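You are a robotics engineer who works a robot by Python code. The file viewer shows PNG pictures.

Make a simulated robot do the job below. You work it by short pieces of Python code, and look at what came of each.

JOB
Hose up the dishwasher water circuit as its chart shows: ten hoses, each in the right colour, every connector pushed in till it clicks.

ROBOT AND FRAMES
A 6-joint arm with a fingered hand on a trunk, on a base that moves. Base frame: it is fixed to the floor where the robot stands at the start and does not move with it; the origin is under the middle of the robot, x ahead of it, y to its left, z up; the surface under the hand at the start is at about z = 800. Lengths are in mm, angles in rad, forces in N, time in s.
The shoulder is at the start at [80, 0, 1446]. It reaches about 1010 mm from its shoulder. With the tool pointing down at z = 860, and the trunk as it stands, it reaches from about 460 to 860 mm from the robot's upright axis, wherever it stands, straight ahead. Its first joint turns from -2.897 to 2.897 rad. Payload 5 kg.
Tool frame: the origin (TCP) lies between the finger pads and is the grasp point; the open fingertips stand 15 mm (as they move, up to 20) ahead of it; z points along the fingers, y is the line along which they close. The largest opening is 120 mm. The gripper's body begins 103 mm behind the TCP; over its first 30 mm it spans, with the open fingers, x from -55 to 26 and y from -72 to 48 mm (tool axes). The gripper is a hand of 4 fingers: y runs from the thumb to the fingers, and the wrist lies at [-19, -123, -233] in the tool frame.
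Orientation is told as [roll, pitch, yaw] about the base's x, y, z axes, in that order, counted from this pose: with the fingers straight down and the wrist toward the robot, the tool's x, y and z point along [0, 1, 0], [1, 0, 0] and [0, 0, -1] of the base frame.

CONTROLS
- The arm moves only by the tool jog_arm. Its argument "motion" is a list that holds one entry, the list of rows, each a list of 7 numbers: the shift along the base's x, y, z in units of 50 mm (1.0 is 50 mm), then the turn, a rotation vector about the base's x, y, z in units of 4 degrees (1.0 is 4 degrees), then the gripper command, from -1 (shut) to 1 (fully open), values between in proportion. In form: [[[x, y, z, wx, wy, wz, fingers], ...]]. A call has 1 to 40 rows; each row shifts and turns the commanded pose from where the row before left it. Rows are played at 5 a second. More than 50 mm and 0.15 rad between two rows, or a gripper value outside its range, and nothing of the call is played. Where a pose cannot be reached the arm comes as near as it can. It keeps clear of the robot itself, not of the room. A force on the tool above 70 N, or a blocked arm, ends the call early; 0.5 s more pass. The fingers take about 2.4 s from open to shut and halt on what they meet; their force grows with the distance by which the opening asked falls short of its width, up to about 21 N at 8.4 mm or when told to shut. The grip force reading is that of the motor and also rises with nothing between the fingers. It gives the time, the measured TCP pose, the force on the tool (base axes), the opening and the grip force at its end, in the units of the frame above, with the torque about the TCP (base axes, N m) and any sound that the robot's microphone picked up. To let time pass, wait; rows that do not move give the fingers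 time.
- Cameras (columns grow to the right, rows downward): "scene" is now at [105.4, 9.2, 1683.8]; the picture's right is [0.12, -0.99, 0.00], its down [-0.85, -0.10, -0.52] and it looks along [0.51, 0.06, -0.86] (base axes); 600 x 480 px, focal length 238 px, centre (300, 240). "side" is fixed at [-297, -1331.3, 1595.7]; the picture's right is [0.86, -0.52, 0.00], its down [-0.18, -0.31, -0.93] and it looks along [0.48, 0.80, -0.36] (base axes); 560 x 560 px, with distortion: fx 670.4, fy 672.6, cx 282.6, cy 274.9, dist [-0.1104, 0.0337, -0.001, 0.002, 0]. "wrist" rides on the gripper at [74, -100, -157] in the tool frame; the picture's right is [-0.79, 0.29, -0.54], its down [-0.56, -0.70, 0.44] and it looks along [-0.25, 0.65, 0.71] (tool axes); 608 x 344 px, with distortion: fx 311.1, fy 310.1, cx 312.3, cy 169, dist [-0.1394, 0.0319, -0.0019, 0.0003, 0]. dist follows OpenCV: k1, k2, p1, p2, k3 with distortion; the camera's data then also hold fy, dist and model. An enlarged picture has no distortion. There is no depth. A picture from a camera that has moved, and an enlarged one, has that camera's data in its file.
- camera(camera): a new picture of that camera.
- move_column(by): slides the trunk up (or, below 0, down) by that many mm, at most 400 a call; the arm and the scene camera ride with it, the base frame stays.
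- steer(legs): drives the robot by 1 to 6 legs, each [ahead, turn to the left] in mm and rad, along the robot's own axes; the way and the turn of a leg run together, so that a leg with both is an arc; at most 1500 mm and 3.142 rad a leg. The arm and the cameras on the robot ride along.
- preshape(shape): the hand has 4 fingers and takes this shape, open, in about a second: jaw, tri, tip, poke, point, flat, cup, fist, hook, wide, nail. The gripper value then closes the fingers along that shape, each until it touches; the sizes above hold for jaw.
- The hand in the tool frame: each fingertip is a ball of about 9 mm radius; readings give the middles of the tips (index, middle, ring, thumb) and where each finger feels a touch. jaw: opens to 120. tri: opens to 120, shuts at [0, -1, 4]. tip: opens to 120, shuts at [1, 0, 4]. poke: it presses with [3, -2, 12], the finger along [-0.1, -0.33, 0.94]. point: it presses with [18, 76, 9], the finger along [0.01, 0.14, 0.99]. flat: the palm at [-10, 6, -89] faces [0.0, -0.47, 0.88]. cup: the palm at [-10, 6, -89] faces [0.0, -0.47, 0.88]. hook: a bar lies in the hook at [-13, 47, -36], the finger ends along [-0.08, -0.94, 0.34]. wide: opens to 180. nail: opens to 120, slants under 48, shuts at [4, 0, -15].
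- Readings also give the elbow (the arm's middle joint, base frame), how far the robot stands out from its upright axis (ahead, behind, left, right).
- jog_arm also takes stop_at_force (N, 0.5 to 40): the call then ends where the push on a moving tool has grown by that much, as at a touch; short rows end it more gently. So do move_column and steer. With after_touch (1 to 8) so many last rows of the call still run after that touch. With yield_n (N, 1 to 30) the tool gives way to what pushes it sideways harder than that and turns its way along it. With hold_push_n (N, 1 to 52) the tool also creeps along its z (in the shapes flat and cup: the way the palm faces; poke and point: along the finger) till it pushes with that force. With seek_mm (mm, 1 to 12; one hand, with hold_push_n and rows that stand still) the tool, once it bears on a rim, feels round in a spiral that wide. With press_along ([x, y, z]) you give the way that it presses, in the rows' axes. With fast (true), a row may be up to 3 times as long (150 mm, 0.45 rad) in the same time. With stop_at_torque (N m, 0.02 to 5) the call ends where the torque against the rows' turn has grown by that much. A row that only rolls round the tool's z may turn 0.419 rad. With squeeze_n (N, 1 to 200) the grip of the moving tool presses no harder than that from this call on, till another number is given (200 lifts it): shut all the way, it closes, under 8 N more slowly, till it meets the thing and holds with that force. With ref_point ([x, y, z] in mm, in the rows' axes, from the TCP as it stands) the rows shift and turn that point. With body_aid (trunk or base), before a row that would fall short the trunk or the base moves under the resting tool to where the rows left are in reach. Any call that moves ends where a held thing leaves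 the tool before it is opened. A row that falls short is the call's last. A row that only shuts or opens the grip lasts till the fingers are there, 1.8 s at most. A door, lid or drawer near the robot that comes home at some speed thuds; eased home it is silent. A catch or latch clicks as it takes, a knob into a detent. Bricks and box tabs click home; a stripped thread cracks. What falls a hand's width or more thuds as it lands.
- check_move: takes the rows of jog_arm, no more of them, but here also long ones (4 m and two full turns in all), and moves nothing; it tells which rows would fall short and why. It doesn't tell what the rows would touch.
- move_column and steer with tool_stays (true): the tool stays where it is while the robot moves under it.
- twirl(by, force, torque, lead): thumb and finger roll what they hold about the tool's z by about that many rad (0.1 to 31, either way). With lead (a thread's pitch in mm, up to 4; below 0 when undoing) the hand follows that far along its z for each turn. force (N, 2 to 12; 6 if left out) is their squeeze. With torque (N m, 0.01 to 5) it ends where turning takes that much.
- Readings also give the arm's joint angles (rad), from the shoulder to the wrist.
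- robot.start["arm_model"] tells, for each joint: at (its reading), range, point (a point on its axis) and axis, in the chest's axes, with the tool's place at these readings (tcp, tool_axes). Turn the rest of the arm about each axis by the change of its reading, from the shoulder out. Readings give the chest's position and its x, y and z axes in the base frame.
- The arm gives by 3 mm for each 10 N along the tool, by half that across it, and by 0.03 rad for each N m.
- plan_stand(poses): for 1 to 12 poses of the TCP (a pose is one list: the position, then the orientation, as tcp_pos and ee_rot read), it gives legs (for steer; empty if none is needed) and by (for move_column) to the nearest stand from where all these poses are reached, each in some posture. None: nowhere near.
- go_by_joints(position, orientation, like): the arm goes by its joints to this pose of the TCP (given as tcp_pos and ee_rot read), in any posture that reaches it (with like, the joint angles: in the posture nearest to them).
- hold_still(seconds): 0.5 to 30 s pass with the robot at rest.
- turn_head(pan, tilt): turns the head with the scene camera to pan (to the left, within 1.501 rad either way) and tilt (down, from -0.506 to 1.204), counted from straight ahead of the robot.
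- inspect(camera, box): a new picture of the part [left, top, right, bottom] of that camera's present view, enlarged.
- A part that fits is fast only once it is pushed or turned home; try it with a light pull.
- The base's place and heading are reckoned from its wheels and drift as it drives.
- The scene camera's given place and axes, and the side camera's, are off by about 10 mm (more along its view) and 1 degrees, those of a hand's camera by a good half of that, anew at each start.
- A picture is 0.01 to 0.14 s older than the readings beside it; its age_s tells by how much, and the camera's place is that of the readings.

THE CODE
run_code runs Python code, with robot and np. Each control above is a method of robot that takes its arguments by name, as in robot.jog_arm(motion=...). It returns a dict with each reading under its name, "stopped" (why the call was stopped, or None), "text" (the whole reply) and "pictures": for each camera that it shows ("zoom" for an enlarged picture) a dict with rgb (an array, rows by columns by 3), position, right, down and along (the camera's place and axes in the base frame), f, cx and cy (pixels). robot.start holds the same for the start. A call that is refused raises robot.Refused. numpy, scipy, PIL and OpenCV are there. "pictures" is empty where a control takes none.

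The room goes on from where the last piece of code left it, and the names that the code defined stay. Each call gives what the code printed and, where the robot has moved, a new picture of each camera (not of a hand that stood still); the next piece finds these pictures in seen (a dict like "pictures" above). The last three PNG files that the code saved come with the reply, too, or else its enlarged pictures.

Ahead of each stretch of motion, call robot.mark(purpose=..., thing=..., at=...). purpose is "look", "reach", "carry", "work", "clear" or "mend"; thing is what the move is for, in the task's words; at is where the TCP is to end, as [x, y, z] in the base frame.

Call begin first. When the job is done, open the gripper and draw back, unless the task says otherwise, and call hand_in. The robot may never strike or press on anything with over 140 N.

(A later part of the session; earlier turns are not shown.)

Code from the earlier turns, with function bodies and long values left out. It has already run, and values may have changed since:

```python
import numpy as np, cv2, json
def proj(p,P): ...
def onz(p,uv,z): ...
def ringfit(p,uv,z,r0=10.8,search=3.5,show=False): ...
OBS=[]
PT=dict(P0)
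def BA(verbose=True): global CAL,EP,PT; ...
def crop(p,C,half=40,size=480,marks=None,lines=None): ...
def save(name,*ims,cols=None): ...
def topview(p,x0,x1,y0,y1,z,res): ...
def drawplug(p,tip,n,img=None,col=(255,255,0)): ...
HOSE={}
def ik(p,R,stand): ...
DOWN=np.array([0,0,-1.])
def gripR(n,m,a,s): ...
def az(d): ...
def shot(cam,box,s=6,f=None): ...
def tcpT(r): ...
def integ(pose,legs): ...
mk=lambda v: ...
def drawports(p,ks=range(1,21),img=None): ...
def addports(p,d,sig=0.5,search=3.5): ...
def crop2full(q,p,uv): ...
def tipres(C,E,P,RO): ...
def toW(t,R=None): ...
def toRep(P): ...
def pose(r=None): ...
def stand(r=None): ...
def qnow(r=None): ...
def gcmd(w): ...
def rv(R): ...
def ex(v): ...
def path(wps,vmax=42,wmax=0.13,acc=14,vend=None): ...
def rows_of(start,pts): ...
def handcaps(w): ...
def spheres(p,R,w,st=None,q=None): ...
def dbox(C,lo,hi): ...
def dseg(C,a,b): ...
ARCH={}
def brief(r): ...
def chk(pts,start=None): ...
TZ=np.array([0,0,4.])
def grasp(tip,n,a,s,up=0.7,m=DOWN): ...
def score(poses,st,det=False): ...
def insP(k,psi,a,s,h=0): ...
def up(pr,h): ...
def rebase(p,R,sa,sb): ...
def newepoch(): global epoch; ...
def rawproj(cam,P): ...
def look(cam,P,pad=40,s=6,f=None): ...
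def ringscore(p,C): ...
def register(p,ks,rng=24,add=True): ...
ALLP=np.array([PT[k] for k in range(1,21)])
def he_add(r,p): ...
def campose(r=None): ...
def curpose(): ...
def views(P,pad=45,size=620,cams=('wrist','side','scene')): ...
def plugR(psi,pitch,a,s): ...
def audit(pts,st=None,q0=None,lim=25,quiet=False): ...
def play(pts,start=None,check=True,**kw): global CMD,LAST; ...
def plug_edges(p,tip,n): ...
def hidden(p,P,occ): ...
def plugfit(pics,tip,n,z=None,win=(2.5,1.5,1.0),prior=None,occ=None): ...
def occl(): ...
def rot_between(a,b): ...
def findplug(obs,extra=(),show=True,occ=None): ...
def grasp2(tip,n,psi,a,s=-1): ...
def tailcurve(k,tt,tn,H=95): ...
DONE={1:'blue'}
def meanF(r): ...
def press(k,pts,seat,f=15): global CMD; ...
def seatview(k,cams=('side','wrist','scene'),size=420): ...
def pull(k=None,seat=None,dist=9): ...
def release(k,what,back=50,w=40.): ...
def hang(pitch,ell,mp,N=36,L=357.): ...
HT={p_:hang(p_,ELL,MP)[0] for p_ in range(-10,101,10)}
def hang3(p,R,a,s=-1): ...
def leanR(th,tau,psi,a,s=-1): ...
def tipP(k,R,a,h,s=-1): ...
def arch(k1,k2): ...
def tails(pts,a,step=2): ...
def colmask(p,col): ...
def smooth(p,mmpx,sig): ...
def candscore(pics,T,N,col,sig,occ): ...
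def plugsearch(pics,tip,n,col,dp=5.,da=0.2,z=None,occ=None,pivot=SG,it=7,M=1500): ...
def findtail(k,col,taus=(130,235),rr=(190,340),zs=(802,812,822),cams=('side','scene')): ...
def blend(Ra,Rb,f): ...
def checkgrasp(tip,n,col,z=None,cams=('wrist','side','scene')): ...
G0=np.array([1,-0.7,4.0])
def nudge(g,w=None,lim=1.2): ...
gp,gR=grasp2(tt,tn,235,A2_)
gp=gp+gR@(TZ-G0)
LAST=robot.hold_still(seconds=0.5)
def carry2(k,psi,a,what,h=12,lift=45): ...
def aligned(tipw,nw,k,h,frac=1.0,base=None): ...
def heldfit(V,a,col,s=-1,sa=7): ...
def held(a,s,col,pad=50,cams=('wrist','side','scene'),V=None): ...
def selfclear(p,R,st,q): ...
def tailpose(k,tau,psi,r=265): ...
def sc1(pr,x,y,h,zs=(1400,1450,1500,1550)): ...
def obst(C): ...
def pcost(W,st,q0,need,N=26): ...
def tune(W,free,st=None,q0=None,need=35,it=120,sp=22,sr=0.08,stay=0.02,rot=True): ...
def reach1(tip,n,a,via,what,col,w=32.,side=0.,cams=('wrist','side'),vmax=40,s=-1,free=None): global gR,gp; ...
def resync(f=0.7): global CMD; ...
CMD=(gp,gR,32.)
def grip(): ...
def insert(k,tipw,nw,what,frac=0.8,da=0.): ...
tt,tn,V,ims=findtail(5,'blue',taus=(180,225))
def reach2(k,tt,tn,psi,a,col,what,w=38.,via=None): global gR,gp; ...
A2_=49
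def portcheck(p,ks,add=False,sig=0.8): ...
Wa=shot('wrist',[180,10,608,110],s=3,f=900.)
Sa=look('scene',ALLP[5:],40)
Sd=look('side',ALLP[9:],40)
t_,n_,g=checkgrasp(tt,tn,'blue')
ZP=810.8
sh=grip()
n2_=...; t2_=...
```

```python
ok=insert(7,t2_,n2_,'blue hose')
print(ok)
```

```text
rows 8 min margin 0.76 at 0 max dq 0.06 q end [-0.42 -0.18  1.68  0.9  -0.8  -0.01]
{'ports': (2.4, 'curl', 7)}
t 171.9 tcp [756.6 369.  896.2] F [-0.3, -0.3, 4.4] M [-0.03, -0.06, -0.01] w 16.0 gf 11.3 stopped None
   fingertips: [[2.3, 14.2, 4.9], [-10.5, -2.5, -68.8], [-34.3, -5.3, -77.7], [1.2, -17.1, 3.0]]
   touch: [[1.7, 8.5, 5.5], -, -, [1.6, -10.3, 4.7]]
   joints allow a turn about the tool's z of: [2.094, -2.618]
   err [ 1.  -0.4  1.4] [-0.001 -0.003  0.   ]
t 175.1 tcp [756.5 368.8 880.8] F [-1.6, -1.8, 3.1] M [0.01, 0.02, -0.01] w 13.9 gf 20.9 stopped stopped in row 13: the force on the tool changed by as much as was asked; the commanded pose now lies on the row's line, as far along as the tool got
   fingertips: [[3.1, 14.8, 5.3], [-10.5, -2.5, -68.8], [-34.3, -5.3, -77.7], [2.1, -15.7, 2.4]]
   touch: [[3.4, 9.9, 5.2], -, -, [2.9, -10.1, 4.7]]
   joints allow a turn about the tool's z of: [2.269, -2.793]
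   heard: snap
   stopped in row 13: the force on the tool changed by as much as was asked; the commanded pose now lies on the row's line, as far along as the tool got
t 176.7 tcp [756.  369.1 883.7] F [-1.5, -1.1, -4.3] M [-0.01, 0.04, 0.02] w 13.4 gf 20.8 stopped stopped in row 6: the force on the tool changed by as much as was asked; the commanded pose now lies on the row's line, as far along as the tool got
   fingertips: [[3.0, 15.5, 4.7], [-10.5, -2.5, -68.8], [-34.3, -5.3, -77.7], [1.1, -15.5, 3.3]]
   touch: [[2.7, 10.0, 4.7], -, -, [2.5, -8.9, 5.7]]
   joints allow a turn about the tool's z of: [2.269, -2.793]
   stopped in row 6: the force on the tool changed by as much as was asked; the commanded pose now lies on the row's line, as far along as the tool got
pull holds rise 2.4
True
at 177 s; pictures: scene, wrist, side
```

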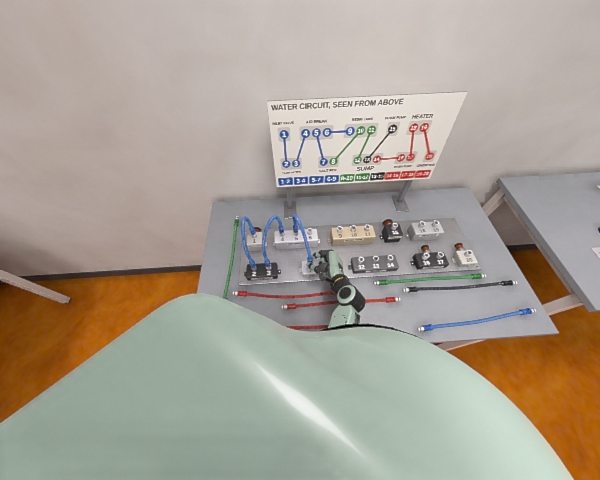

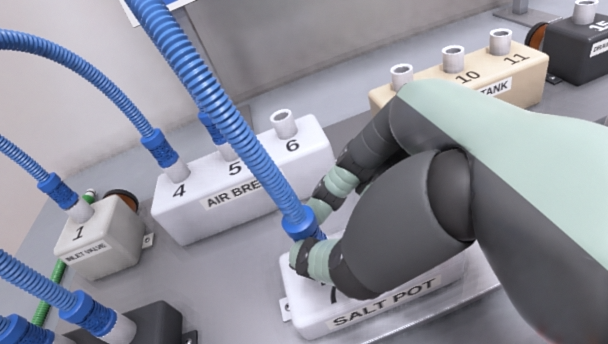

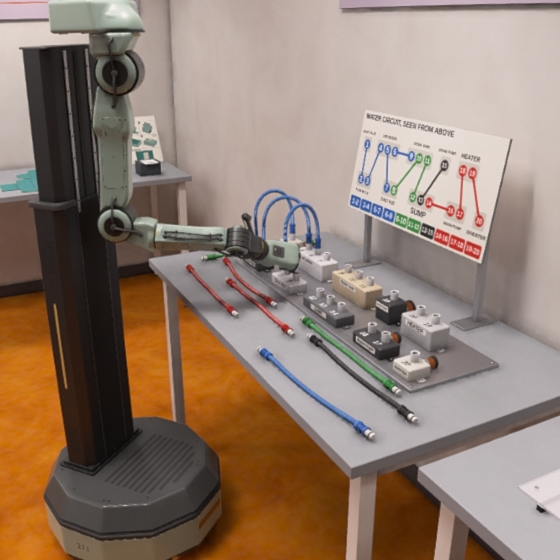

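```python
DONE[7]='blue'; w1=release(7,'blue hose'); ARCH['5-7']=arch(5,7)
import inspect as _insp, types
fs=[k for k,v in globals().items() if isinstance(v,types.FunctionType) and not k.startswith('_')]
print(fs)
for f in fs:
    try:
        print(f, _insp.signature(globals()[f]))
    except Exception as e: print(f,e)
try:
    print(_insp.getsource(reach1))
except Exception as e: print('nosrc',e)
```

```text
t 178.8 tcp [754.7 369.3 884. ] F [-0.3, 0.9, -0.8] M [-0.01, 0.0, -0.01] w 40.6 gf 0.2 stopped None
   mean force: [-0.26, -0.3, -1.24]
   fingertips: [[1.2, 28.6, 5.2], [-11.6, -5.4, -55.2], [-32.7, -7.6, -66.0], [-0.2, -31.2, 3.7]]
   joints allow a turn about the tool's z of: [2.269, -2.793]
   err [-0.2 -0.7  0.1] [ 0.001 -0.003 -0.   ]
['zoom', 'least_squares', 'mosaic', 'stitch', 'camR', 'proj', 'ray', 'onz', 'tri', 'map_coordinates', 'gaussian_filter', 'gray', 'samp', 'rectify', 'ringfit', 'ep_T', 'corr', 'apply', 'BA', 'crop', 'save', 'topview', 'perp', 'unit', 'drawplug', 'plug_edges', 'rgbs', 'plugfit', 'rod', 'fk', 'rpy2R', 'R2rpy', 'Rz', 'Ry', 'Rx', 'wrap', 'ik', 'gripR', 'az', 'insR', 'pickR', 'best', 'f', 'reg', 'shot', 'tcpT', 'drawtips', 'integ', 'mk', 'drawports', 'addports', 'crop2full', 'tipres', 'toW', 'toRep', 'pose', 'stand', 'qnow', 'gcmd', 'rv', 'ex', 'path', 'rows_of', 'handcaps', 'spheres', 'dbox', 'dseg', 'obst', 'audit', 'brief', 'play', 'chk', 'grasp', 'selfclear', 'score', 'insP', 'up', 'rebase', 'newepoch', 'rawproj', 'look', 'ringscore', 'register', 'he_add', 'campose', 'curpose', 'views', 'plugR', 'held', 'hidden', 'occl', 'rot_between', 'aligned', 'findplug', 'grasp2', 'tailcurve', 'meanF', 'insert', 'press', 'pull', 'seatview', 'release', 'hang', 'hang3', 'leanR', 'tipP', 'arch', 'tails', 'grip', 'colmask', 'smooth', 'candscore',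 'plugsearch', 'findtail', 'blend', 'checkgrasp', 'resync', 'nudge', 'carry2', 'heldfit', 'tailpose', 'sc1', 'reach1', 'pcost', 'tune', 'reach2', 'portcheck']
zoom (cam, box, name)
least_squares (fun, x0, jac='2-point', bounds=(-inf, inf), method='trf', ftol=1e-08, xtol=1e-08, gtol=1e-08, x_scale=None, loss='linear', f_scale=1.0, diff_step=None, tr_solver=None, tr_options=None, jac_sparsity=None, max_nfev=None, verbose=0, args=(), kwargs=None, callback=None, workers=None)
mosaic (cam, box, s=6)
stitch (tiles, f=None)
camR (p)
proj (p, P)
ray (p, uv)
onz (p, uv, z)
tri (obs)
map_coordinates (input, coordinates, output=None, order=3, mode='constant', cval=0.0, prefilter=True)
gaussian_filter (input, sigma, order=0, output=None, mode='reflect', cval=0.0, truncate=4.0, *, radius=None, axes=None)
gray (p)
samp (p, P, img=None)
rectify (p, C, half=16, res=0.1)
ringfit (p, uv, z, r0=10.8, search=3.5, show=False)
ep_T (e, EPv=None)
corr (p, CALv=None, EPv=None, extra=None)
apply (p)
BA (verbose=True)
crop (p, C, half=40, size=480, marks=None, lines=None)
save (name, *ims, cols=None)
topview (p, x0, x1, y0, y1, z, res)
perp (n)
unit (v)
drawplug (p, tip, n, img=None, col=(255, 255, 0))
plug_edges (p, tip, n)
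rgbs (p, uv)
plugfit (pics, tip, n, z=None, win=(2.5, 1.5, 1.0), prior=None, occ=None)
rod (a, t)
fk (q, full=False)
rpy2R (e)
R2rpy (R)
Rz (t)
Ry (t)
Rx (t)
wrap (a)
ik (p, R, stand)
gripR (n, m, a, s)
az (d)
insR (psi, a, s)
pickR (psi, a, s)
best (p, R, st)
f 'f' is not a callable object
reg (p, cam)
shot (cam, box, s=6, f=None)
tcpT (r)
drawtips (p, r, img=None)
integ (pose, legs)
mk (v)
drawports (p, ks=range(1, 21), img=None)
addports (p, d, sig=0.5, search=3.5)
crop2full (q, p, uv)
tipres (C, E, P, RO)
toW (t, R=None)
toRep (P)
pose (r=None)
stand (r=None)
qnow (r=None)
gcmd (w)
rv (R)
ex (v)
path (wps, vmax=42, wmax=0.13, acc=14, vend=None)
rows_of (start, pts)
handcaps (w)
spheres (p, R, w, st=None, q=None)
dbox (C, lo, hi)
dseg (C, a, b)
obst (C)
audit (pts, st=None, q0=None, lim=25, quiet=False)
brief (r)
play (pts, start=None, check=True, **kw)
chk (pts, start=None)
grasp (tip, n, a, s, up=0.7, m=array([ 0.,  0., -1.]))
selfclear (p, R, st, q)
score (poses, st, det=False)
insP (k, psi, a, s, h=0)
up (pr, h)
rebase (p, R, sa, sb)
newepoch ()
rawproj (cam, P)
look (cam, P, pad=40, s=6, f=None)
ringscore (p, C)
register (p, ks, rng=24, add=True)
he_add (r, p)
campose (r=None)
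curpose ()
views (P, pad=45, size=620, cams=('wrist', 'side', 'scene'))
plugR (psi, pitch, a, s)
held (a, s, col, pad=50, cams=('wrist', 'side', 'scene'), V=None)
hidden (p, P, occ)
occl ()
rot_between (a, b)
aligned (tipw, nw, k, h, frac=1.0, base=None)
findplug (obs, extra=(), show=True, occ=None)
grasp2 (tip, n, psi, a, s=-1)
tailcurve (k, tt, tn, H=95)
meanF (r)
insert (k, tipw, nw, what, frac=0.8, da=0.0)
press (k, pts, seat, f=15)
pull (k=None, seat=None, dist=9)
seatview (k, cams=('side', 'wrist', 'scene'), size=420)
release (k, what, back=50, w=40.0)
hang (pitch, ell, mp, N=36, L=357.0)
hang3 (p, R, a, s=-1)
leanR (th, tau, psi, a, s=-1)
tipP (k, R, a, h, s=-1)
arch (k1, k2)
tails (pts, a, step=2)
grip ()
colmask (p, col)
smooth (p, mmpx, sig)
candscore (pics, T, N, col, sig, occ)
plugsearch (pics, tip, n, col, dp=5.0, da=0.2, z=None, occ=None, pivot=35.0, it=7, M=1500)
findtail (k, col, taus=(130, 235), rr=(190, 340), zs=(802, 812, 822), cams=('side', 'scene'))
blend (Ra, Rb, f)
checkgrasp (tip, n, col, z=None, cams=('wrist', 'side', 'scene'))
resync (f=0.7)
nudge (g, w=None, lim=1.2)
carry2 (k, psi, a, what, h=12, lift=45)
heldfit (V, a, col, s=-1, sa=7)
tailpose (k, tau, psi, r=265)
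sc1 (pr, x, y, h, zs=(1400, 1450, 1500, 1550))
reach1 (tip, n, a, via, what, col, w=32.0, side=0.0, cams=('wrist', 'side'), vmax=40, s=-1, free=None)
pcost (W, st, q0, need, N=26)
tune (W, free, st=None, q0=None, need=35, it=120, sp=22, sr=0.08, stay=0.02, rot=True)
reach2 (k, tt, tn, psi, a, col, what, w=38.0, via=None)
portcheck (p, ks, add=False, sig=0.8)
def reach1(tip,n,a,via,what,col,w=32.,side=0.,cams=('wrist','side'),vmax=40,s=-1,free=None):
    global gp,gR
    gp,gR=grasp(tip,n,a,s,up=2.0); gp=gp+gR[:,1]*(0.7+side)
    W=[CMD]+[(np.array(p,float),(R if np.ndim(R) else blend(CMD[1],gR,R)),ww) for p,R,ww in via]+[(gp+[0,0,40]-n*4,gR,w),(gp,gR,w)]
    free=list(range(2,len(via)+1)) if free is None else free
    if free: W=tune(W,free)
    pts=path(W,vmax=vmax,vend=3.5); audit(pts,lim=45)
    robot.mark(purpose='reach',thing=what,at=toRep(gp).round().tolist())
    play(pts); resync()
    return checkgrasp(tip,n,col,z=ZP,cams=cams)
at 179 s; pictures: scene, wrist, side
```

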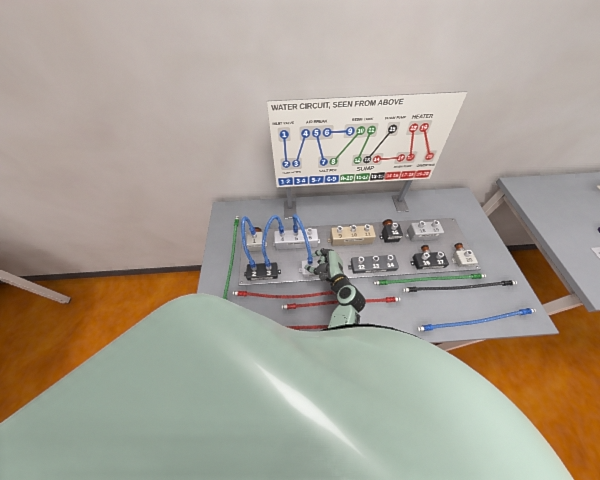

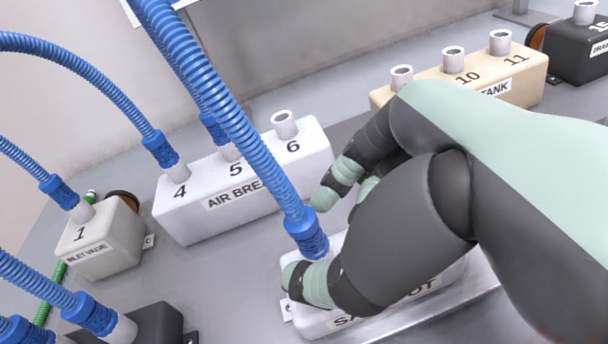

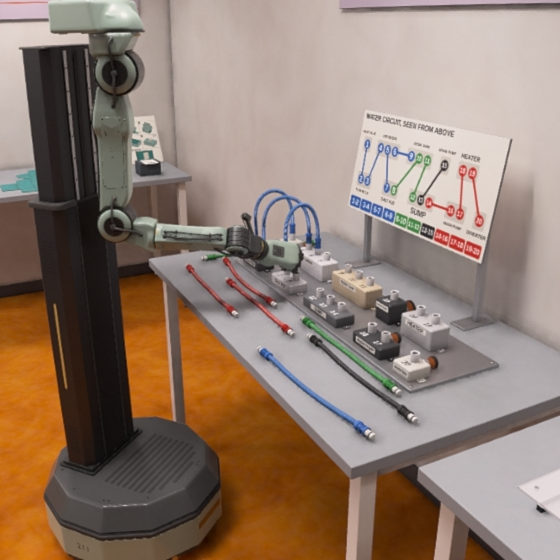

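```python
G=np.array([[430,-480,800],[430,860,800],[1120,-480,800],[1120,860,800]],float)
ps=look('scene',G,10,s=4); pd=look('side',G,10,s=4)
a=topview(ps,400,1150,-500,880,810,1.2); b=topview(pd,400,1150,-500,880,810,1.2)
save('t.png',a,b,cols=1)
st=stand(); print(st, qnow())
tip,n=HOSE['G1'][0]
for s in (1,-1):
    for a_ in (60,75,90,100,110,120,130):
        pr=grasp(np.array(tip),np.array(n),a_,s,up=1.5)
        print(s,a_,[round(float(score([pr],(st[0],st[1],st[2],z))),2) for z in (1400,1481,1550,1650)],[np.round(x[0],2).tolist() for x in ik(*pr,st)])
```

```text
[ 2.35962623e+02  5.03864812e+02 -9.51832365e-01  1.47990000e+03] [-0.422 -0.185  1.698  0.883 -0.805  0.017]
1 60 [0.29, 0.48, -1.0, -1.0] [[-1.25, 0.42, 0.92, 0.79, -1.53, -1.08], [-1.25, 0.42, 0.92, -2.35, 1.53, 2.06]]
1 75 [0.38, 0.57, 0.61, -1.0] [[-1.3, 0.25, 1.27, 0.69, -1.44, -1.08], [-1.3, 0.25, 1.27, -2.45, 1.44, 2.06]]
1 90 [0.53, 0.6, 0.62, 0.3] [[-1.37, 0.1, 1.5, 0.57, -1.28, -1.11], [-1.37, 0.1, 1.5, -2.57, 1.28, 2.03]]
1 100 [0.6, 0.6, 0.61, 0.49] [[-1.42, 0.01, 1.6, 0.48, -1.14, -1.13], [-1.42, 0.01, 1.6, -2.66, 1.14, 2.01]]
1 110 [0.6, 0.6, 0.6, 0.39] [[-1.49, -0.07, 1.67, 0.38, -0.98, -1.14], [-1.49, -0.07, 1.67, -2.76, 0.98, 2.0]]
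1 120 [0.6, 0.6, 0.48, 0.18] [[-1.56, -0.13, 1.69, 0.26, -0.79, -1.13], [-1.56, -0.13, 1.69, -2.88, 0.79, 2.01]]
1 130 [0.58, 0.48, 0.27, -0.06] [[-1.64, -0.19, 1.68, 0.08, -0.58, -1.05], [-1.64, -0.19, 1.68, -3.06, 0.58, 2.1]]
-1 60 [-0.13, -1.0, -1.0, -1.0] []
-1 75 [-0.2, 0.12, -1.0, -1.0] [[-1.7, 0.7, 0.55, -0.24, -1.89, 2.36], [-1.7, 0.7, 0.55, 2.9, 1.89, -0.78]]
-1 90 [-0.17, 0.08, -1.0, -1.0] [[-1.79, 0.52, 0.89, -0.38, -1.93, 2.49], [-1.79, 0.52, 0.89, 2.76, 1.93, -0.65]]
-1 100 [-0.12, 0.1, 0.16, -1.0] [[-1.85, 0.44, 0.99, -0.47, -1.91, 2.6], [-1.85, 0.44, 0.99, 2.67, 1.91, -0.54]]
-1 110 [-0.07, 0.05, 0.05, -1.0] [[-1.92, 0.39, 1.03, -0.58, -1.86, 2.73], [-1.92, 0.39, 1.03, 2.57, 1.86, -0.41]]
-1 120 [-0.04, -0.06, -0.08, -1.0] [[-1.98, 0.36, 1.02, -0.68, -1.82, 2.88], [-1.98, 0.36, 1.02, 2.46, 1.82, -0.26]]
-1 130 [-0.11, -0.17, -1.0, -1.0] [[-2.04, 0.35, 0.95, -0.79, -1.77, 3.05], [-2.04, 0.35, 0.95, 2.35, 1.77, -0.09]]
at 179 s; pictures: t.png
```

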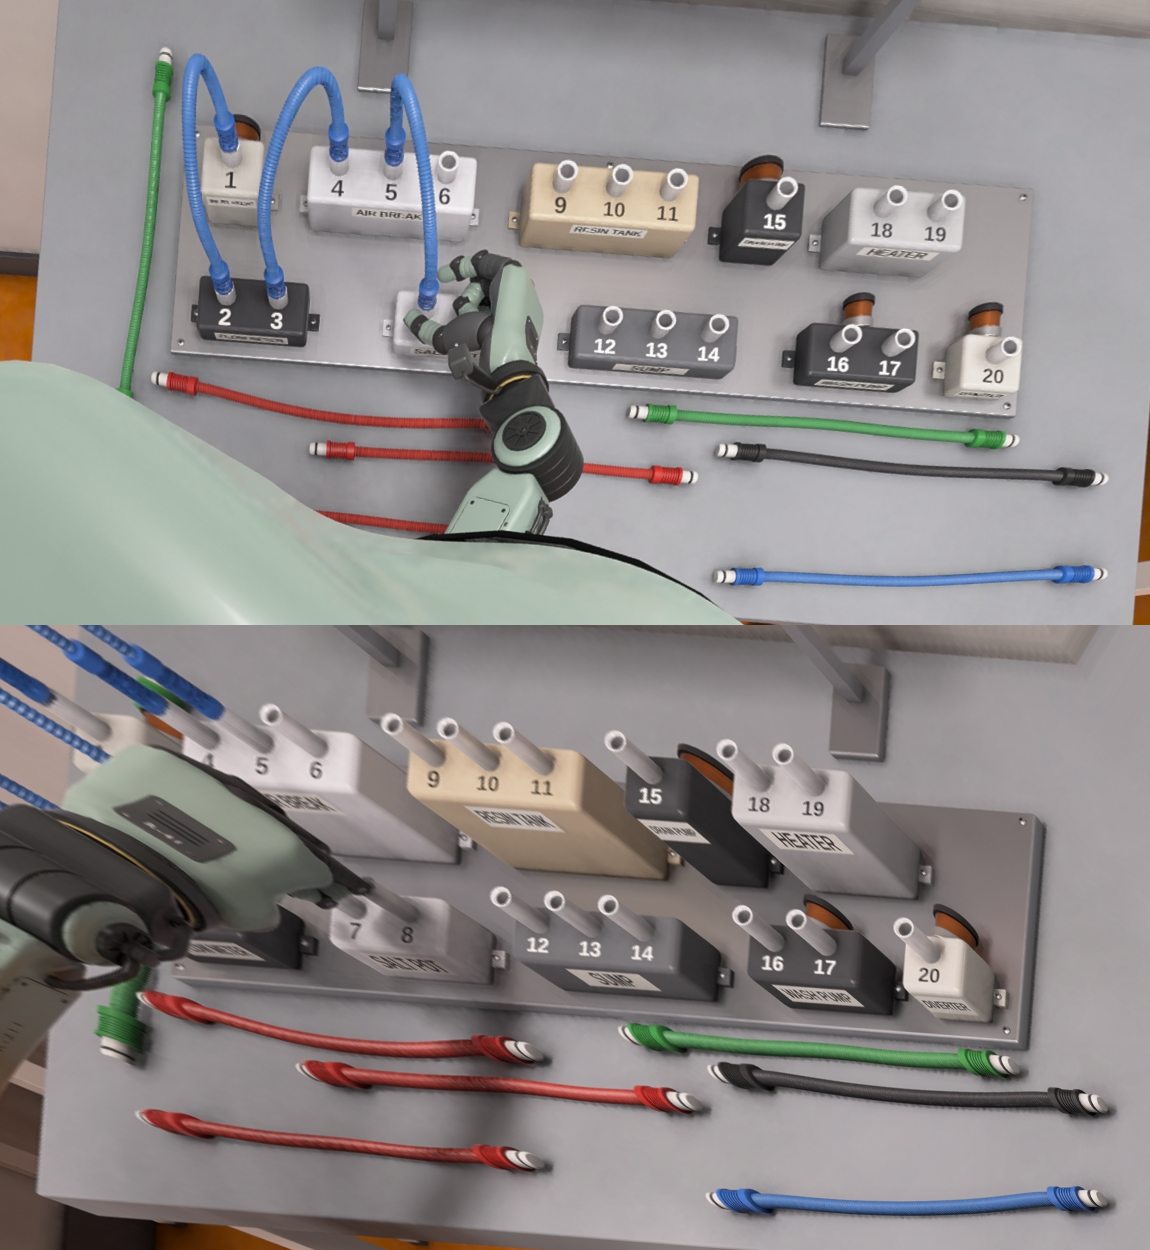

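```python
for k in (0,20,40,60,90): print(k,HT[k][::2].round(0).tolist())
tip,n=map(np.array,HOSE['G1'][0])
V=views(tip-n*30,cams=('side',)); t_,n_=plugsearch(V,tip,n,'green',3,0.08,z=ZP); print(t_,n_,tip,n)
save('t.png',drawplug(crop(V[0],tip-n*30,60,500),t_,n_))
for a_ in (55,60,65,70,75,80):
    for roll in (-10,0,10):
        m=ex(n*np.radians(roll))@DOWN
        pr=grasp(tip,n,a_,-1,up=1.5,m=m)
        print(a_,roll,[round(float(score([pr],(st[0],st[1],st[2],z))),2) for z in (1420,1440,1460,1480,1500)])
print(robot.start['arm_model'])
```

```text
0 [[0.0, 0.0], [20.0, -3.0], [38.0, -10.0], [55.0, -20.0], [70.0, -33.0], [83.0, -48.0], [94.0, -65.0], [104.0, -82.0], [112.0, -100.0], [120.0, -118.0], [126.0, -137.0], [132.0, -156.0], [137.0, -175.0], [142.0, -194.0], [146.0, -214.0], [151.0, -233.0], [154.0, -252.0], [158.0, -272.0], [162.0, -291.0]]
20 [[0.0, 0.0], [19.0, 4.0], [39.0, 2.0], [58.0, -4.0], [75.0, -14.0], [91.0, -26.0], [104.0, -40.0], [116.0, -56.0], [127.0, -73.0], [136.0, -90.0], [144.0, -109.0], [152.0, -127.0], [158.0, -146.0], [164.0, -165.0], [170.0, -184.0], [175.0, -203.0], [180.0, -222.0], [185.0, -241.0], [189.0, -261.0]]
40 [[0.0, 0.0], [17.0, 10.0], [36.0, 14.0], [56.0, 13.0], [75.0, 8.0], [93.0, -1.0], [109.0, -13.0], [123.0, -27.0], [135.0, -42.0], [147.0, -59.0], [156.0, -76.0], [165.0, -94.0], [173.0, -112.0], [181.0, -130.0], [187.0, -149.0], [194.0, -168.0], [200.0, -187.0], [206.0, -206.0], [211.0, -225.0]]
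60 [[0.0, 0.0], [13.0, 15.0], [30.0, 25.0], [49.0, 30.0], [69.0, 29.0], [88.0, 24.0], [106.0, 15.0], [122.0, 4.0], [137.0, -9.0], [150.0, -24.0], [162.0, -40.0], [172.0, -57.0], [182.0, -74.0], [191.0, -92.0], [199.0, -110.0], [207.0, -128.0], [214.0, -147.0], [221.0, -165.0], [228.0, -184.0]]
90 [[0.0, 0.0], [4.0, 19.0], [14.0, 36.0], [29.0, 49.0], [47.0, 57.0], [67.0, 59.0], [86.0, 57.0], [105.0, 51.0], [123.0, 42.0], [139.0, 31.0], [154.0, 18.0], [168.0, 4.0], [180.0, -12.0], [192.0, -28.0], [202.0, -45.0], [213.0, -62.0], [222.0, -79.0], [232.0, -96.0], [241.0, -114.0]]
[627.16644631 737.67086664 810.79991511] [-9.92193554e-01  1.24707455e-01 -3.45334585e-05] [626.60065828 737.13965446 810.20062616] [-9.92440850e-01  1.22723889e-01 -7.33733253e-05]
55 -10 [-0.08, 0.04, -1.0, -1.0, -1.0]
55 0 [-1.0, -1.0, -1.0, -1.0, -1.0]
55 10 [-1.0, -1.0, -1.0, -1.0, -1.0]
60 -10 [-0.12, -0.04, 0.06, -0.07, -1.0]
60 0 [-0.08, -1.0, -1.0, -1.0, -1.0]
60 10 [-1.0, -1.0, -1.0, -1.0, -1.0]
65 -10 [-0.14, -0.07, 0.01, 0.1, 0.09]
65 0 [-0.09, 0.02, -1.0, -1.0, -1.0]
65 10 [-1.0, -1.0, -1.0, -1.0, -1.0]
70 -10 [-0.14, -0.07, -0.01, 0.07, 0.16]
70 0 [-0.13, -0.05, 0.06, -1.0, -1.0]
70 10 [-1.0, -1.0, -1.0, -1.0, -1.0]
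75 -10 [-0.13, -0.07, -0.01, 0.06, 0.14]
75 0 [-0.14, -0.07, 0.01, 0.11, -1.0]
75 10 [-0.04, -1.0, -1.0, -1.0, -1.0]
80 -10 [-0.12, -0.06, 0.0, 0.07, 0.14]
80 0 [-0.14, -0.07, -0.0, 0.08, 0.18]
80 10 [-0.1, 0.01, -1.0, -1.0, -1.0]
{'at': [-1.0177, 0.63565, 0.0, 1.55073, -0.54978, -1.77535, 0.78906], 'range': [[-2.86234, 2.86234], [-1.15192, 2.16421], [0.0, 0.0], [0.03491, 2.56563], [-2.86234, 2.86234], [-2.00713, 2.00713], [-3.00197, 3.00197]], 'point': [[79.9, -0.3, 103.1], [79.9, -0.3, -1.9], [118.0, 61.5, -100.2], [223.2, 232.0, -306.5], [281.6, 326.5, -275.3], [380.7, 487.1, -141.8], [422.8, 487.1, -197.7]], 'axis': [[0.0001, 0.0002, -1.0], [0.8509, -0.5253, 0.0], [0.0, 0.0, 0.0], [0.8509, -0.5253, 0.0], [0.4288, 0.6946, 0.5776], [0.567, -0.7047, 0.4265], [0.6015, 0.0006, -0.7989]], 'slides': [False, False, False, False, False, False, False], 'tcp': [503.6, 506.7, -374.8], 'tool_axes': [[-0.0002, 1.0, 0.0006], [1.0, 0.0002, -0.0004], [-0.0004, 0.0006, -1.0]]}
at 179 s; pictures: t.png
```

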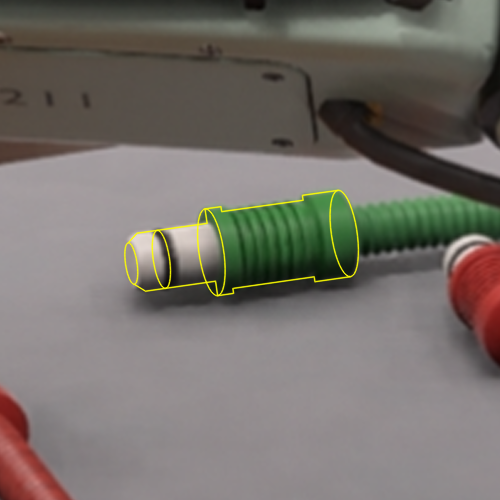

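```python
tipG,nG=t_,n_
def prof(pts,st,q):
    out=[]
    for p,R,w in pts:
        s=ik(p,R,st)
        if not s: out.append(None); continue
        q,m=min(s,key=lambda y:np.abs(y[0]-q)[3:].sum()); out.append((round(m,2),round(float(selfclear(p,R,st,q))),q.round(2).tolist()))
    return out
for dz in (0,20):
  st2=st+[0,0,0,dz]
  for a_ in (76,80,84):
    gp,gR=grasp(tipG,nG,a_,-1,up=1.5); q0=[x[0] for x in ik(gp,gR,st2) if x[0][4]<0]
    print(dz,a_,prof([(gp+[0,0,40],gR,32),(gp+[-15,0,40],gR,32),(gp,gR,32)],st2,np.array([0,0,0,0,-1.5,2.3])))
a_=78; gp,gR=grasp(tipG,nG,a_,-1,up=1.5)
for H in (120,200,270):
    W=[(gp,gR,9),(np.array([610,742,816+H*.35]),plugR(185,3,a_,-1),9),(np.array([550,700,816+H*.9]),plugR(212,5,a_,-1),9),(np.array([555,540,816+H*.9]),plugR(250,0,a_,-1),9),(np.array([552,360,816+H*.3]),plugR(263,0,a_,-1),9),(np.array([550,290,818.]),plugR(265,0,a_,-1),9)]
    pts=path(W,vmax=30,wmax=.1); print(H,len(pts)); 
    for x in prof(pts,st,np.array([0,0,0,0,-1.5,2.3]))[::2]: print('  ',x)
```

```text
0 76 [(np.float64(-0.07), 60, [-1.71, 0.62, 0.83, -0.27, -2.08, 2.32]), (np.float64(-0.11), 57, [-1.73, 0.57, 0.9, -0.26, -2.11, 2.33]), (np.float64(0.1), 60, [-1.71, 0.68, 0.58, -0.25, -1.9, 2.37])]
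0 80 [(np.float64(-0.07), 57, [-1.73, 0.57, 0.91, -0.31, -2.08, 2.35]), (np.float64(-0.11), 53, [-1.75, 0.54, 0.98, -0.3, -2.11, 2.36]), (np.float64(0.08), 57, [-1.73, 0.62, 0.7, -0.28, -1.93, 2.4])]
0 84 [(np.float64(-0.07), 53, [-1.75, 0.54, 0.98, -0.34, -2.08, 2.38]), (np.float64(-0.1), 50, [-1.77, 0.5, 1.04, -0.34, -2.11, 2.39]), (np.float64(0.07), 53, [-1.75, 0.58, 0.79, -0.32, -1.94, 2.44])]
20 76 [(np.float64(0.01), 60, [-1.71, 0.64, 0.72, -0.26, -2.0, 2.34]), (np.float64(-0.03), 58, [-1.73, 0.59, 0.81, -0.25, -2.04, 2.35]), (np.float64(-0.04), 61, [-1.71, 0.78, 0.32, -0.24, -1.74, 2.41])]
20 80 [(np.float64(-0.0), 57, [-1.73, 0.59, 0.82, -0.29, -2.01, 2.37]), (np.float64(-0.04), 53, [-1.75, 0.55, 0.89, -0.29, -2.05, 2.38]), (np.float64(0.18), 56, [-1.73, 0.67, 0.55, -0.28, -1.83, 2.43])]
20 84 [(np.float64(-0.0), 53, [-1.75, 0.55, 0.89, -0.33, -2.01, 2.41]), (np.float64(-0.04), 50, [-1.77, 0.51, 0.96, -0.32, -2.04, 2.42]), (np.float64(0.16), 53, [-1.75, 0.61, 0.66, -0.31, -1.85, 2.47])]
120 26
   (np.float64(0.05), 56, [-1.74, 0.61, 0.73, -0.28, -1.96, 2.37])
   (np.float64(-0.11), 39, [-1.84, 0.45, 1.1, -0.36, -2.12, 2.25])
   (np.float64(-0.21), 24, [-1.93, 0.32, 1.41, -0.48, -2.22, 2.06])
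   (np.float64(-0.26), 20, [-1.99, 0.2, 1.66, -0.6, -2.26, 1.84])
   (np.float64(-0.2), 16, [-2.0, 0.1, 1.82, -0.68, -2.21, 1.63])
   (np.float64(-0.1), 21, [-1.98, -0.01, 1.95, -0.72, -2.11, 1.41])
   (np.float64(0.03), 31, [-1.92, -0.14, 2.08, -0.73, -1.98, 1.19])
   (np.float64(0.21), 52, [-1.8, -0.28, 2.2, -0.69, -1.8, 0.96])
   (np.float64(0.29), 80, [-1.6, -0.43, 2.28, -0.62, -1.57, 0.76])
   (np.float64(0.29), 42, [-1.32, -0.53, 2.27, -0.51, -1.3, 0.53])
   (np.float64(0.35), -22, [-0.98, -0.57, 2.22, -0.32, -1.04, 0.18])
   (np.float64(0.43), -68, [-0.61, -0.55, 2.13, -0.03, -0.91, -0.29])
   (np.float64(0.53), -70, [-0.35, -0.5, 2.04, 0.19, -0.89, -0.65])
200 28
   (np.float64(0.05), 56, [-1.73, 0.62, 0.73, -0.28, -1.96, 2.37])
   (np.float64(-0.14), 43, [-1.81, 0.48, 1.09, -0.35, -2.14, 2.26])
   (np.float64(-0.28), 28, [-1.9, 0.37, 1.41, -0.48, -2.29, 2.08])
   (np.float64(-0.38), 22, [-1.96, 0.29, 1.68, -0.63, -2.39, 1.83])
   (np.float64(-0.39), 16, [-2.0, 0.21, 1.91, -0.77, -2.4, 1.54])
   (np.float64(-0.3), 17, [-1.99, 0.11, 2.04, -0.82, -2.31, 1.32])
   (np.float64(-0.19), 25, [-1.95, -0.01, 2.17, -0.82, -2.2, 1.11])
   (np.float64(-0.04), 42, [-1.86, -0.15, 2.31, -0.78, -2.05, 0.89])
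   (np.float64(0.13), 69, [-1.69, -0.3, 2.43, -0.69, -1.87, 0.69])
   (np.float64(0.12), 65, [-1.47, -0.45, 2.45, -0.56, -1.6, 0.54])
   (np.float64(0.18), 19, [-1.19, -0.54, 2.39, -0.42, -1.32, 0.34])
   (np.float64(0.28), -39, [-0.88, -0.57, 2.29, -0.24, -1.08, 0.04])
   (np.float64(0.4), -71, [-0.57, -0.55, 2.17, 0.01, -0.95, -0.35])
   (np.float64(0.52), -70, [-0.35, -0.49, 2.04, 0.19, -0.9, -0.65])
270 31
   (np.float64(0.04), 57, [-1.73, 0.62, 0.73, -0.28, -1.96, 2.37])
   (np.float64(-0.15), 46, [-1.8, 0.49, 1.08, -0.34, -2.15, 2.27])
   (np.float64(-0.3), 33, [-1.87, 0.41, 1.37, -0.46, -2.31, 2.11])
   (np.float64(-0.42), 23, [-1.92, 0.36, 1.61, -0.6, -2.43, 1.9])
   (np.float64(-0.5), 16, [-1.97, 0.32, 1.83, -0.79, -2.51, 1.61])
   (np.float64(-0.5), 16, [-2.01, 0.27, 2.03, -0.95, -2.5, 1.29])
   (np.float64(-0.4), 19, [-1.99, 0.17, 2.17, -0.97, -2.41, 1.07])
   (np.float64(-0.3), 28, [-1.94, 0.06, 2.31, -0.95, -2.31, 0.86])
   (np.float64(-0.17), 46, [-1.83, -0.07, 2.46, -0.86, -2.17, 0.65])
   (np.float64(-0.01), 75, [-1.65, -0.23, 2.58, -0.72, -2.0, 0.5])
   (np.float64(-0.01), 63, [-1.43, -0.39, 2.57, -0.55, -1.73, 0.42])
   (np.float64(0.07), 21, [-1.19, -0.51, 2.5, -0.41, -1.45, 0.29])
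   (np.float64(0.18), -29, [-0.93, -0.57, 2.39, -0.26, -1.2, 0.07])
   (np.float64(0.31), -66, [-0.65, -0.56, 2.26, -0.06, -1.03, -0.24])
   (np.float64(0.46), -73, [-0.42, -0.52, 2.11, 0.13, -0.93, -0.55])
   (np.float64(0.54), -67, [-0.32, -0.48, 2.02, 0.22, -0.9, -0.7])
at 179 s; pictures: none, as the robot has not moved
```

```python
def pk(name,i=1,a=52):
    t,n=HOSE[name][i]; return grasp(np.array(t),np.array(n),a,-1,up=1.5)
PS={}
PS['B4']=[pk('B4')]; PS['G2']=[pk('G2')]; PS['K']=[pk('K')]; PS['R1']=[pk('R1')]; PS['R2']=[pk('R2')]; PS['R3']=[pk('R3')]
for k in (6,10,11,15,18,19): PS['i%d'%k]=[insP(k,ps_,58,-1) for ps_ in (255,272)]
PS['i6']=[insP(6,272,58,-1)]
PS['i9']=[insP(9,272,50,-1)]
for k in (8,12,13,17,20): PS['i%d'%k]=[insP(k,ps_,50,-1) for ps_ in (230,250)]
PS['i16']=[insP(16,ps_,58,-1) for ps_ in (230,250)]
PS['i14']=[insP(14,ps_,50,-1) for ps_ in (190,200)]
for k,tau in ((6,212),(10,165),(11,180),(15,175),(18,195),(19,205)): PS['t%d'%k]=[tailpose(k,tau,ps_) for ps_ in (230,250,270)]
PS['t16']=[tailpose(16,125,ps_) for ps_ in (200,220,240)]
PS['g1']=[grasp(tipG,nG,a_,1,up=1.5) for a_ in (115,125)]
ZS=(1330,1380,1430,1480,1530,1580)
res=[]
import time; t0=time.time()
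for x in (130,170,205):
    for y in (0,60,120,180):
        for h in (-20,-35,-50):
            sc={k:max(sc1(pr,x,y,h,ZS) for pr in v) for k,v in PS.items()}
            res.append((x,y,h,sc))
            print(x,y,h,{k:round(float(v),2) for k,v in sc.items() if v<0.2})
print(time.time()-t0)
```

```text
130 0 -20 {'t16': 0.07, 'g1': -1.0}
130 0 -35 {'g1': -1.0}
130 0 -50 {'R3': -0.14, 'g1': -1.0}
130 60 -20 {'t16': 0.08, 'g1': 0.12}
130 60 -35 {'t16': 0.12, 'g1': -1.0}
130 60 -50 {'R3': 0.04, 'g1': -1.0}
130 120 -20 {}
130 120 -35 {}
130 120 -50 {'R3': 0.16, 'g1': 0.16}
130 180 -20 {'i19': -1.0}
130 180 -35 {'i19': -1.0}
130 180 -50 {'i19': -1.0}
170 0 -20 {'t16': -0.02, 'g1': -1.0}
170 0 -35 {'B4': 0.17, 'R3': 0.18, 'g1': -1.0}
170 0 -50 {'B4': 0.03, 'R1': 0.12, 'R3': -0.22, 'g1': -1.0}
170 60 -20 {'t16': -0.24}
170 60 -35 {'t16': -0.04, 'g1': 0.07}
170 60 -50 {'R3': -0.11, 'g1': -1.0}
170 120 -20 {'t16': 0.1}
170 120 -35 {'t16': 0.03}
170 120 -50 {'R3': -0.0, 't16': 0.08, 'g1': 0.09}
170 180 -20 {'R2': 0.06, 'i19': 0.06}
170 180 -35 {'i19': 0.2}
170 180 -50 {'R3': 0.13, 'g1': 0.19}
205 0 -20 {'t16': 0.01, 'g1': -1.0}
205 0 -35 {'B4': 0.12, 'R3': 0.11, 'g1': -1.0}
205 0 -50 {'B4': -0.07, 'R1': 0.02, 'R3': -0.35, 'g1': -1.0}
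205 60 -20 {'t16': -0.46}
205 60 -35 {'R3': 0.19, 't16': -0.04}
205 60 -50 {'R1': 0.15, 'R3': -0.25, 'g1': -1.0}
205 120 -20 {'R2': 0.18, 'i14': 0.07, 't16': -0.06}
205 120 -35 {'t16': -0.21}
205 120 -50 {'R3': -0.15, 't16': -0.13, 'g1': 0.02}
205 180 -20 {'R2': -0.14, 'i14': -0.0}
205 180 -35 {'R2': 0.17, 'i14': 0.15}
205 180 -50 {'R3': -0.03, 't16': 0.16, 'g1': 0.1}
34.51250505447388
at 179 s; pictures: none, as the robot has not moved
```

```python
ZS=(1280,1330,1380,1430,1480,1530,1580)
SB=(145,135,-30)
print('    ',ZS)
for k,v in PS.items():
    print(k,[round(float(max(score([pr],(SB[0],SB[1],np.radians(SB[2]),z)) for pr in v)),2) for z in ZS])
for y in (300,200,100,0):
    for z in (1400,1480):
        stb=(SB[0],SB[1],np.radians(SB[2]),z)
        print(y,z,'+1',[(ps_,round(float(max(score([grasp(np.array([530,y,ZP])+az(ps_)*36,az(ps_),a_,1,up=1.5)],stb) for a_ in (115,))),2)) for ps_ in (85,100,200,215,230,245,260)])
        print(y,z,'-1',[(ps_,round(float(score([grasp(np.array([530,y,ZP])+az(ps_)*36,az(ps_),52,-1,up=1.5)],stb)),2)) for ps_ in (215,230,245,260)])
```

```text
(1280, 1330, 1380, 1430, 1480, 1530, 1580)
B4 [0.57, 0.6, 0.6, 0.6, 0.6, 0.58, 0.46]
G2 [0.57, 0.6, 0.6, 0.6, 0.51, 0.35, 0.18]
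K [0.6, 0.6, 0.6, 0.6, 0.51, 0.35, 0.17]
R1 [0.16, 0.24, 0.33, 0.42, 0.52, 0.62, 0.43]
R2 [0.29, 0.34, 0.29, 0.28, 0.31, 0.38, 0.49]
R3 [-0.06, 0.02, 0.1, 0.19, 0.29, 0.39, 0.5]
i6 [0.6, 0.6, 0.6, 0.58, 0.3, -1.0, -1.0]
i10 [0.6, 0.6, 0.6, 0.6, 0.6, 0.45, -1.0]
i11 [0.6, 0.6, 0.6, 0.6, 0.6, 0.37, -1.0]
i15 [0.6, 0.6, 0.6, 0.6, 0.4, -1.0, -1.0]
i18 [0.59, 0.6, 0.45, 0.13, -1.0, -1.0, -1.0]
i19 [0.53, 0.35, -0.05, -1.0, -1.0, -1.0, -1.0]
i9 [0.6, 0.6, 0.6, 0.6, 0.53, 0.2, -1.0]
i8 [0.49, 0.59, 0.6, 0.6, 0.5, 0.38, 0.26]
i12 [0.45, 0.56, 0.6, 0.6, 0.6, 0.6, 0.51]
i13 [0.49, 0.59, 0.6, 0.6, 0.6, 0.62, 0.65]
i17 [0.6, 0.6, 0.6, 0.6, 0.6, 0.62, 0.53]
i20 [0.58, 0.6, 0.6, 0.6, 0.6, 0.3, -1.0]
i16 [0.6, 0.6, 0.6, 0.6, 0.6, 0.62, 0.53]
i14 [0.34, 0.45, 0.38, 0.35, 0.38, 0.47, 0.46]
t6 [0.34, 0.49, 0.6, 0.6, 0.6, 0.62, 0.74]
t10 [0.36, 0.47, 0.53, 0.6, 0.6, 0.62, 0.62]
t11 [0.22, 0.35, 0.48, 0.55, 0.56, 0.62, 0.65]
t15 [0.26, 0.39, 0.42, 0.46, 0.58, 0.62, 0.71]
t18 [0.24, 0.36, 0.49, 0.6, 0.6, 0.62, 0.74]
t19 [0.33, 0.45, 0.57, 0.6, 0.6, 0.62, 0.34]
t16 [-0.18, -0.29, -0.32, -0.27, -0.16, 0.03, 0.3]
g1 [0.6, 0.6, 0.47, 0.17, -1.0, -1.0, -1.0]
300 1400 +1 [(85, 0.25), (100, 0.43), (200, 0.22), (215, 0.31), (230, 0.13), (245, -0.02), (260, -0.16)]
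300 1400 -1 [(215, -0.26), (230, -0.16), (245, -0.04), (260, 0.1)]
300 1480 +1 [(85, 0.42), (100, 0.58), (200, 0.21), (215, 0.48), (230, 0.3), (245, 0.15), (260, 0.02)]
300 1480 -1 [(215, -0.05), (230, 0.02), (245, 0.12), (260, 0.25)]
200 1400 +1 [(85, 0.4), (100, 0.31), (200, 0.09), (215, 0.1), (230, -0.06), (245, -0.19), (260, -0.31)]
200 1400 -1 [(215, -0.22), (230, -0.1), (245, 0.04), (260, 0.2)]
200 1480 +1 [(85, 0.44), (100, 0.31), (200, 0.08), (215, 0.27), (230, 0.11), (245, -0.01), (260, -0.11)]
200 1480 -1 [(215, -0.04), (230, 0.07), (245, 0.2), (260, 0.35)]
100 1400 +1 [(85, -0.06), (100, -0.37), (200, 0.06), (215, -0.1), (230, -0.23), (245, -0.34), (260, -0.43)]
100 1400 -1 [(215, -0.09), (230, 0.05), (245, 0.21), (260, 0.29)]
100 1480 +1 [(85, -0.05), (100, -0.34), (200, 0.23), (215, 0.08), (230, -0.05), (245, -0.14), (260, -0.21)]
100 1480 -1 [(215, 0.07), (230, 0.2), (245, 0.36), (260, 0.32)]
0 1400 +1 [(85, -0.63), (100, -0.89), (200, -0.11), (215, -0.24), (230, -0.34), (245, -0.43), (260, -0.48)]
0 1400 -1 [(215, 0.09), (230, 0.26), (245, 0.11), (260, -0.24)]
0 1480 +1 [(85, -0.59), (100, -0.84), (200, 0.06), (215, -0.05), (230, -0.14), (245, -0.21), (260, -0.25)]
0 1480 -1 [(215, 0.24), (230, 0.41), (245, 0.15), (260, -0.18)]
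at 179 s; pictures: none, as the robot has not moved
```

```python
def lay(P,ps_,a_,roll,pitch=0):
    n=az(ps_)*np.cos(np.radians(pitch))+DOWN*np.sin(np.radians(pitch)); m=ex(az(ps_)*np.radians(roll))@DOWN
    return np.array(P,float),gripR(n,m,np.radians(a_),1)
for nm,stb in (('B',(145,135,np.radians(-30),1400)),('A',tuple(st))):
  for y in (330,230,130):
    for a_ in (110,):
      for roll in (-35,-20,0,20,35):
        print(nm,y,a_,roll,[(ps_,round(float(score([lay([535,y,830],ps_,a_,roll)],stb)),2)) for ps_ in (200,215,230,245,260)], [x[0].round(2).tolist() for x in ik(*lay([535,y,830],245,a_,roll),stb)][:1])
```

```text
B 330 110 -35 [(200, 0.38), (215, 0.16), (230, -0.02), (245, -0.16), (260, -0.27)] [[-0.69, 0.36, 1.07, 1.13, -2.17, -2.24]]
B 330 110 -20 [(200, 0.43), (215, 0.21), (230, 0.03), (245, -0.12), (260, -0.25)] [[-0.73, 0.25, 1.4, 1.0, -2.13, -2.21]]
B 330 110 0 [(200, 0.45), (215, 0.27), (230, 0.11), (245, -0.04), (260, -0.17)] [[-0.83, 0.12, 1.73, 0.75, -2.05, -2.23]]
B 330 110 20 [(200, 0.4), (215, 0.31), (230, 0.21), (245, 0.1), (260, -0.0)] [[-0.98, 0.0, 1.96, 0.45, -1.9, -2.25]]
B 330 110 35 [(200, 0.32), (215, 0.32), (230, 0.3), (245, 0.25), (260, 0.19)] [[-1.14, -0.09, 2.06, 0.19, -1.75, -2.24]]
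B 230 110 -35 [(200, 0.1), (215, -0.07), (230, -0.22), (245, -0.34), (260, -0.43)] [[-0.49, 0.34, 1.1, 1.03, -2.35, -2.35]]
B 230 110 -20 [(200, 0.17), (215, -0.01), (230, -0.17), (245, -0.3), (260, -0.41)] [[-0.52, 0.22, 1.43, 0.93, -2.31, -2.35]]
B 230 110 0 [(200, 0.26), (215, 0.08), (230, -0.07), (245, -0.2), (260, -0.31)] [[-0.59, 0.08, 1.78, 0.72, -2.21, -2.42]]
B 230 110 20 [(200, 0.31), (215, 0.22), (230, 0.1), (245, -0.01), (260, -0.11)] [[-0.71, -0.08, 2.04, 0.46, -2.02, -2.49]]
B 230 110 35 [(200, 0.33), (215, 0.31), (230, 0.27), (245, 0.2), (260, 0.12)] [[-0.85, -0.2, 2.17, 0.25, -1.81, -2.51]]
B 130 110 -35 [(200, -0.12), (215, -0.27), (230, -0.39), (245, -0.48), (260, -0.55)] [[-0.29, 0.38, 1.04, 0.86, -2.49, -2.55]]
B 130 110 -20 [(200, -0.06), (215, -0.21), (230, -0.34), (245, -0.45), (260, -0.54)] [[-0.31, 0.25, 1.39, 0.79, -2.46, -2.56]]
B 130 110 0 [(200, 0.05), (215, -0.1), (230, -0.23), (245, -0.34), (260, -0.43)] [[-0.35, 0.09, 1.77, 0.63, -2.35, -2.66]]
B 130 110 20 [(200, 0.13), (215, 0.09), (230, -0.03), (245, -0.13), (260, -0.22)] [[-0.41, -0.09, 2.05, 0.44, -2.14, -2.78]]
B 130 110 35 [(200, 0.03), (215, -0.01), (230, -0.0), (245, 0.07), (260, -0.12)] [[-0.49, -0.24, 2.2, 0.29, -1.89, -2.84]]
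A 330 110 -35 [(200, -0.28), (215, -0.34), (230, -0.36), (245, -0.36), (260, -0.35)] [[-0.41, 0.49, 0.6, 0.25, -2.36, 3.08]]
A 330 110 -20 [(200, -0.23), (215, -0.32), (230, -0.38), (245, -0.42), (260, -0.43)] [[-0.4, 0.26, 1.14, 0.28, -2.42, 3.08]]
A 330 110 0 [(200, -0.08), (215, -0.18), (230, -0.25), (245, -0.31), (260, -0.34)] [[-0.38, 0.05, 1.58, 0.26, -2.31, 3.0]]
A 330 110 20 [(200, -0.13), (215, 0.05), (230, -0.13), (245, -0.07), (260, -0.12)] [[-0.35, -0.15, 1.88, 0.25, -2.08, 2.89]]
A 330 110 35 [(200, -0.57), (215, -0.52), (230, -0.41), (245, -0.26), (260, -0.09)] [[-0.3, -0.32, 2.02, 0.27, -1.82, 2.77]]
A 230 110 -35 [(200, -0.17), (215, -1.0), (230, -1.0), (245, -1.0), (260, -1.0)] []
A 230 110 -20 [(200, -0.25), (215, -0.3), (230, -0.33), (245, -0.34), (260, -0.34)] [[-0.24, 0.45, 0.84, 0.06, -2.34, 2.82]]
A 230 110 0 [(200, -0.15), (215, -0.22), (230, -0.27), (245, -0.3), (260, -0.3)] [[-0.2, 0.21, 1.38, 0.1, -2.31, 2.75]]
A 230 110 20 [(200, 0.08), (215, -0.14), (230, -0.07), (245, -0.11), (260, -0.13)] [[-0.13, 0.01, 1.71, 0.16, -2.12, 2.65]]
A 230 110 35 [(200, -0.07), (215, -0.07), (230, 0.17), (245, 0.1), (260, 0.05)] [[-0.05, -0.14, 1.87, 0.23, -1.91, 2.53]]
A 130 110 -35 [(200, -1.0), (215, -1.0), (230, -1.0), (245, -1.0), (260, -1.0)] []
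A 130 110 -20 [(200, -0.07), (215, -1.0), (230, -1.0), (245, -1.0), (260, -1.0)] []
A 130 110 0 [(200, -0.13), (215, -0.18), (230, -0.2), (245, -0.2), (260, -0.19)] [[-0.06, 0.42, 1.07, -0.02, -2.21, 2.57]]
A 130 110 20 [(200, -0.05), (215, -0.02), (230, -0.06), (245, -0.08), (260, -0.09)] [[0.02, 0.2, 1.47, 0.09, -2.09, 2.47]]
A 130 110 35 [(200, -0.1), (215, 0.1), (230, 0.13), (245, 0.08), (260, 0.05)] [[0.1, 0.06, 1.66, 0.2, -1.92, 2.37]]
at 179 s; pictures: none, as the robot has not moved
```

```python
print({k:v for k,v in LAST.items() if k not in('pictures','text')})
print(LAST['text'])
st=stand()
legs=[[0,np.radians(-47)],[372,0],[0,np.radians(71.5)]]
print(integ(st[:3],legs))
c,R,_=CMD
Wd=[CMD,(c-R[:,2]*45+[0,0,10],R,40.),(np.array([665,270,965.]),R,40.)]
pts=path(Wd,vmax=36); audit(pts,lim=60)
e=pts[-1]
for sx in ([st[0],st[1],np.radians(h),st[3]] for h in (-70,-101)):
    p_,R_=rebase(e[0],e[1],st,np.array(sx)); print(p_.round())
```

```text
{'stopped': None, 'time_s': 178.8, 'tcp_pos': [745.9, 381.3, 884.0], 'ee_rot': [0.892, -0.009, -0.628], 'ft_force': [-0.3, 0.9, -0.8], 'mean force': [-0.26, -0.3, -1.24], 'moment': [-0.01, 0.0, -0.01], 'gripper_width': 40.6, 'grip_force': 0.2, 'shape': 'tip', 'fingertips': [[1.2, 28.6, 5.2], [-11.6, -5.4, -55.2], [-32.7, -7.6, -66.0], [-0.2, -31.2, 3.7]], 'joint angles': [-0.422, -0.185, 0.0, 1.698, 0.883, -0.805, 0.017], 'elbow': [238.0, 467.1, 1071.7], "joints allow a turn about the tool's z of": [2.269, -2.793], 'trunk travel left (down, up)': [-758.0, 82.0], 'robot x, y, heading': [229.1, 515.5, -0.948], 'stands out': [489.0, 296.0, 374.0, 338.0], 'chest position': [226.9, 515.0, 1479.9], 'chest axes': [[0.5816, -0.8135, 0.0], [0.8135, 0.5816, 0.0], [0.0, 0.0, 1.0]], 'head pan, tilt': [0.801, 1.0]}
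time_s: 178.8
tcp_pos: [745.9, 381.3, 884.0]
ee_rot: [0.892, -0.009, -0.628]
ft_force: [-0.3, 0.9, -0.8]
mean force: [-0.26, -0.3, -1.24]
moment: [-0.01, 0.0, -0.01]
gripper_width: 40.6
grip_force: 0.2
shape: tip
fingertips: [[1.2, 28.6, 5.2], [-11.6, -5.4, -55.2], [-32.7, -7.6, -66.0], [-0.2, -31.2, 3.7]]
joint angles: [-0.422, -0.185, 0.0, 1.698, 0.883, -0.805, 0.017]
elbow: [238.0, 467.1, 1071.7]
joints allow a turn about the tool's z of: [2.269, -2.793]
trunk travel left (down, up): [-758.0, 82.0]
robot x, y, heading: [229.1, 515.5, -0.948]
stands out: [489.0, 296.0, 374.0, 338.0]
chest position: [226.9, 515.0, 1479.9]
chest axes: [[0.5816, -0.8135, 0.0], [0.8135, 0.5816, 0.0], [0.0, 0.0, 1.0]]
head pan, tilt: [0.801, 1.0]
[161.5688681  139.37946354  -0.5242267 ]
rows 7 min margin 0.62 at 6 max dq 0.11 q end [ 0.03 -0.19  1.94  0.96 -1.31 -0.08]
{'blk7': (35.0, 'thumb', 0), 'ports': (16.5, 'curl', 0), '5-7': (13.4, 'index', 0)}
[587. 164. 965.]
[362.  32. 965.]
at 179 s; pictures: none, as the robot has not moved
```

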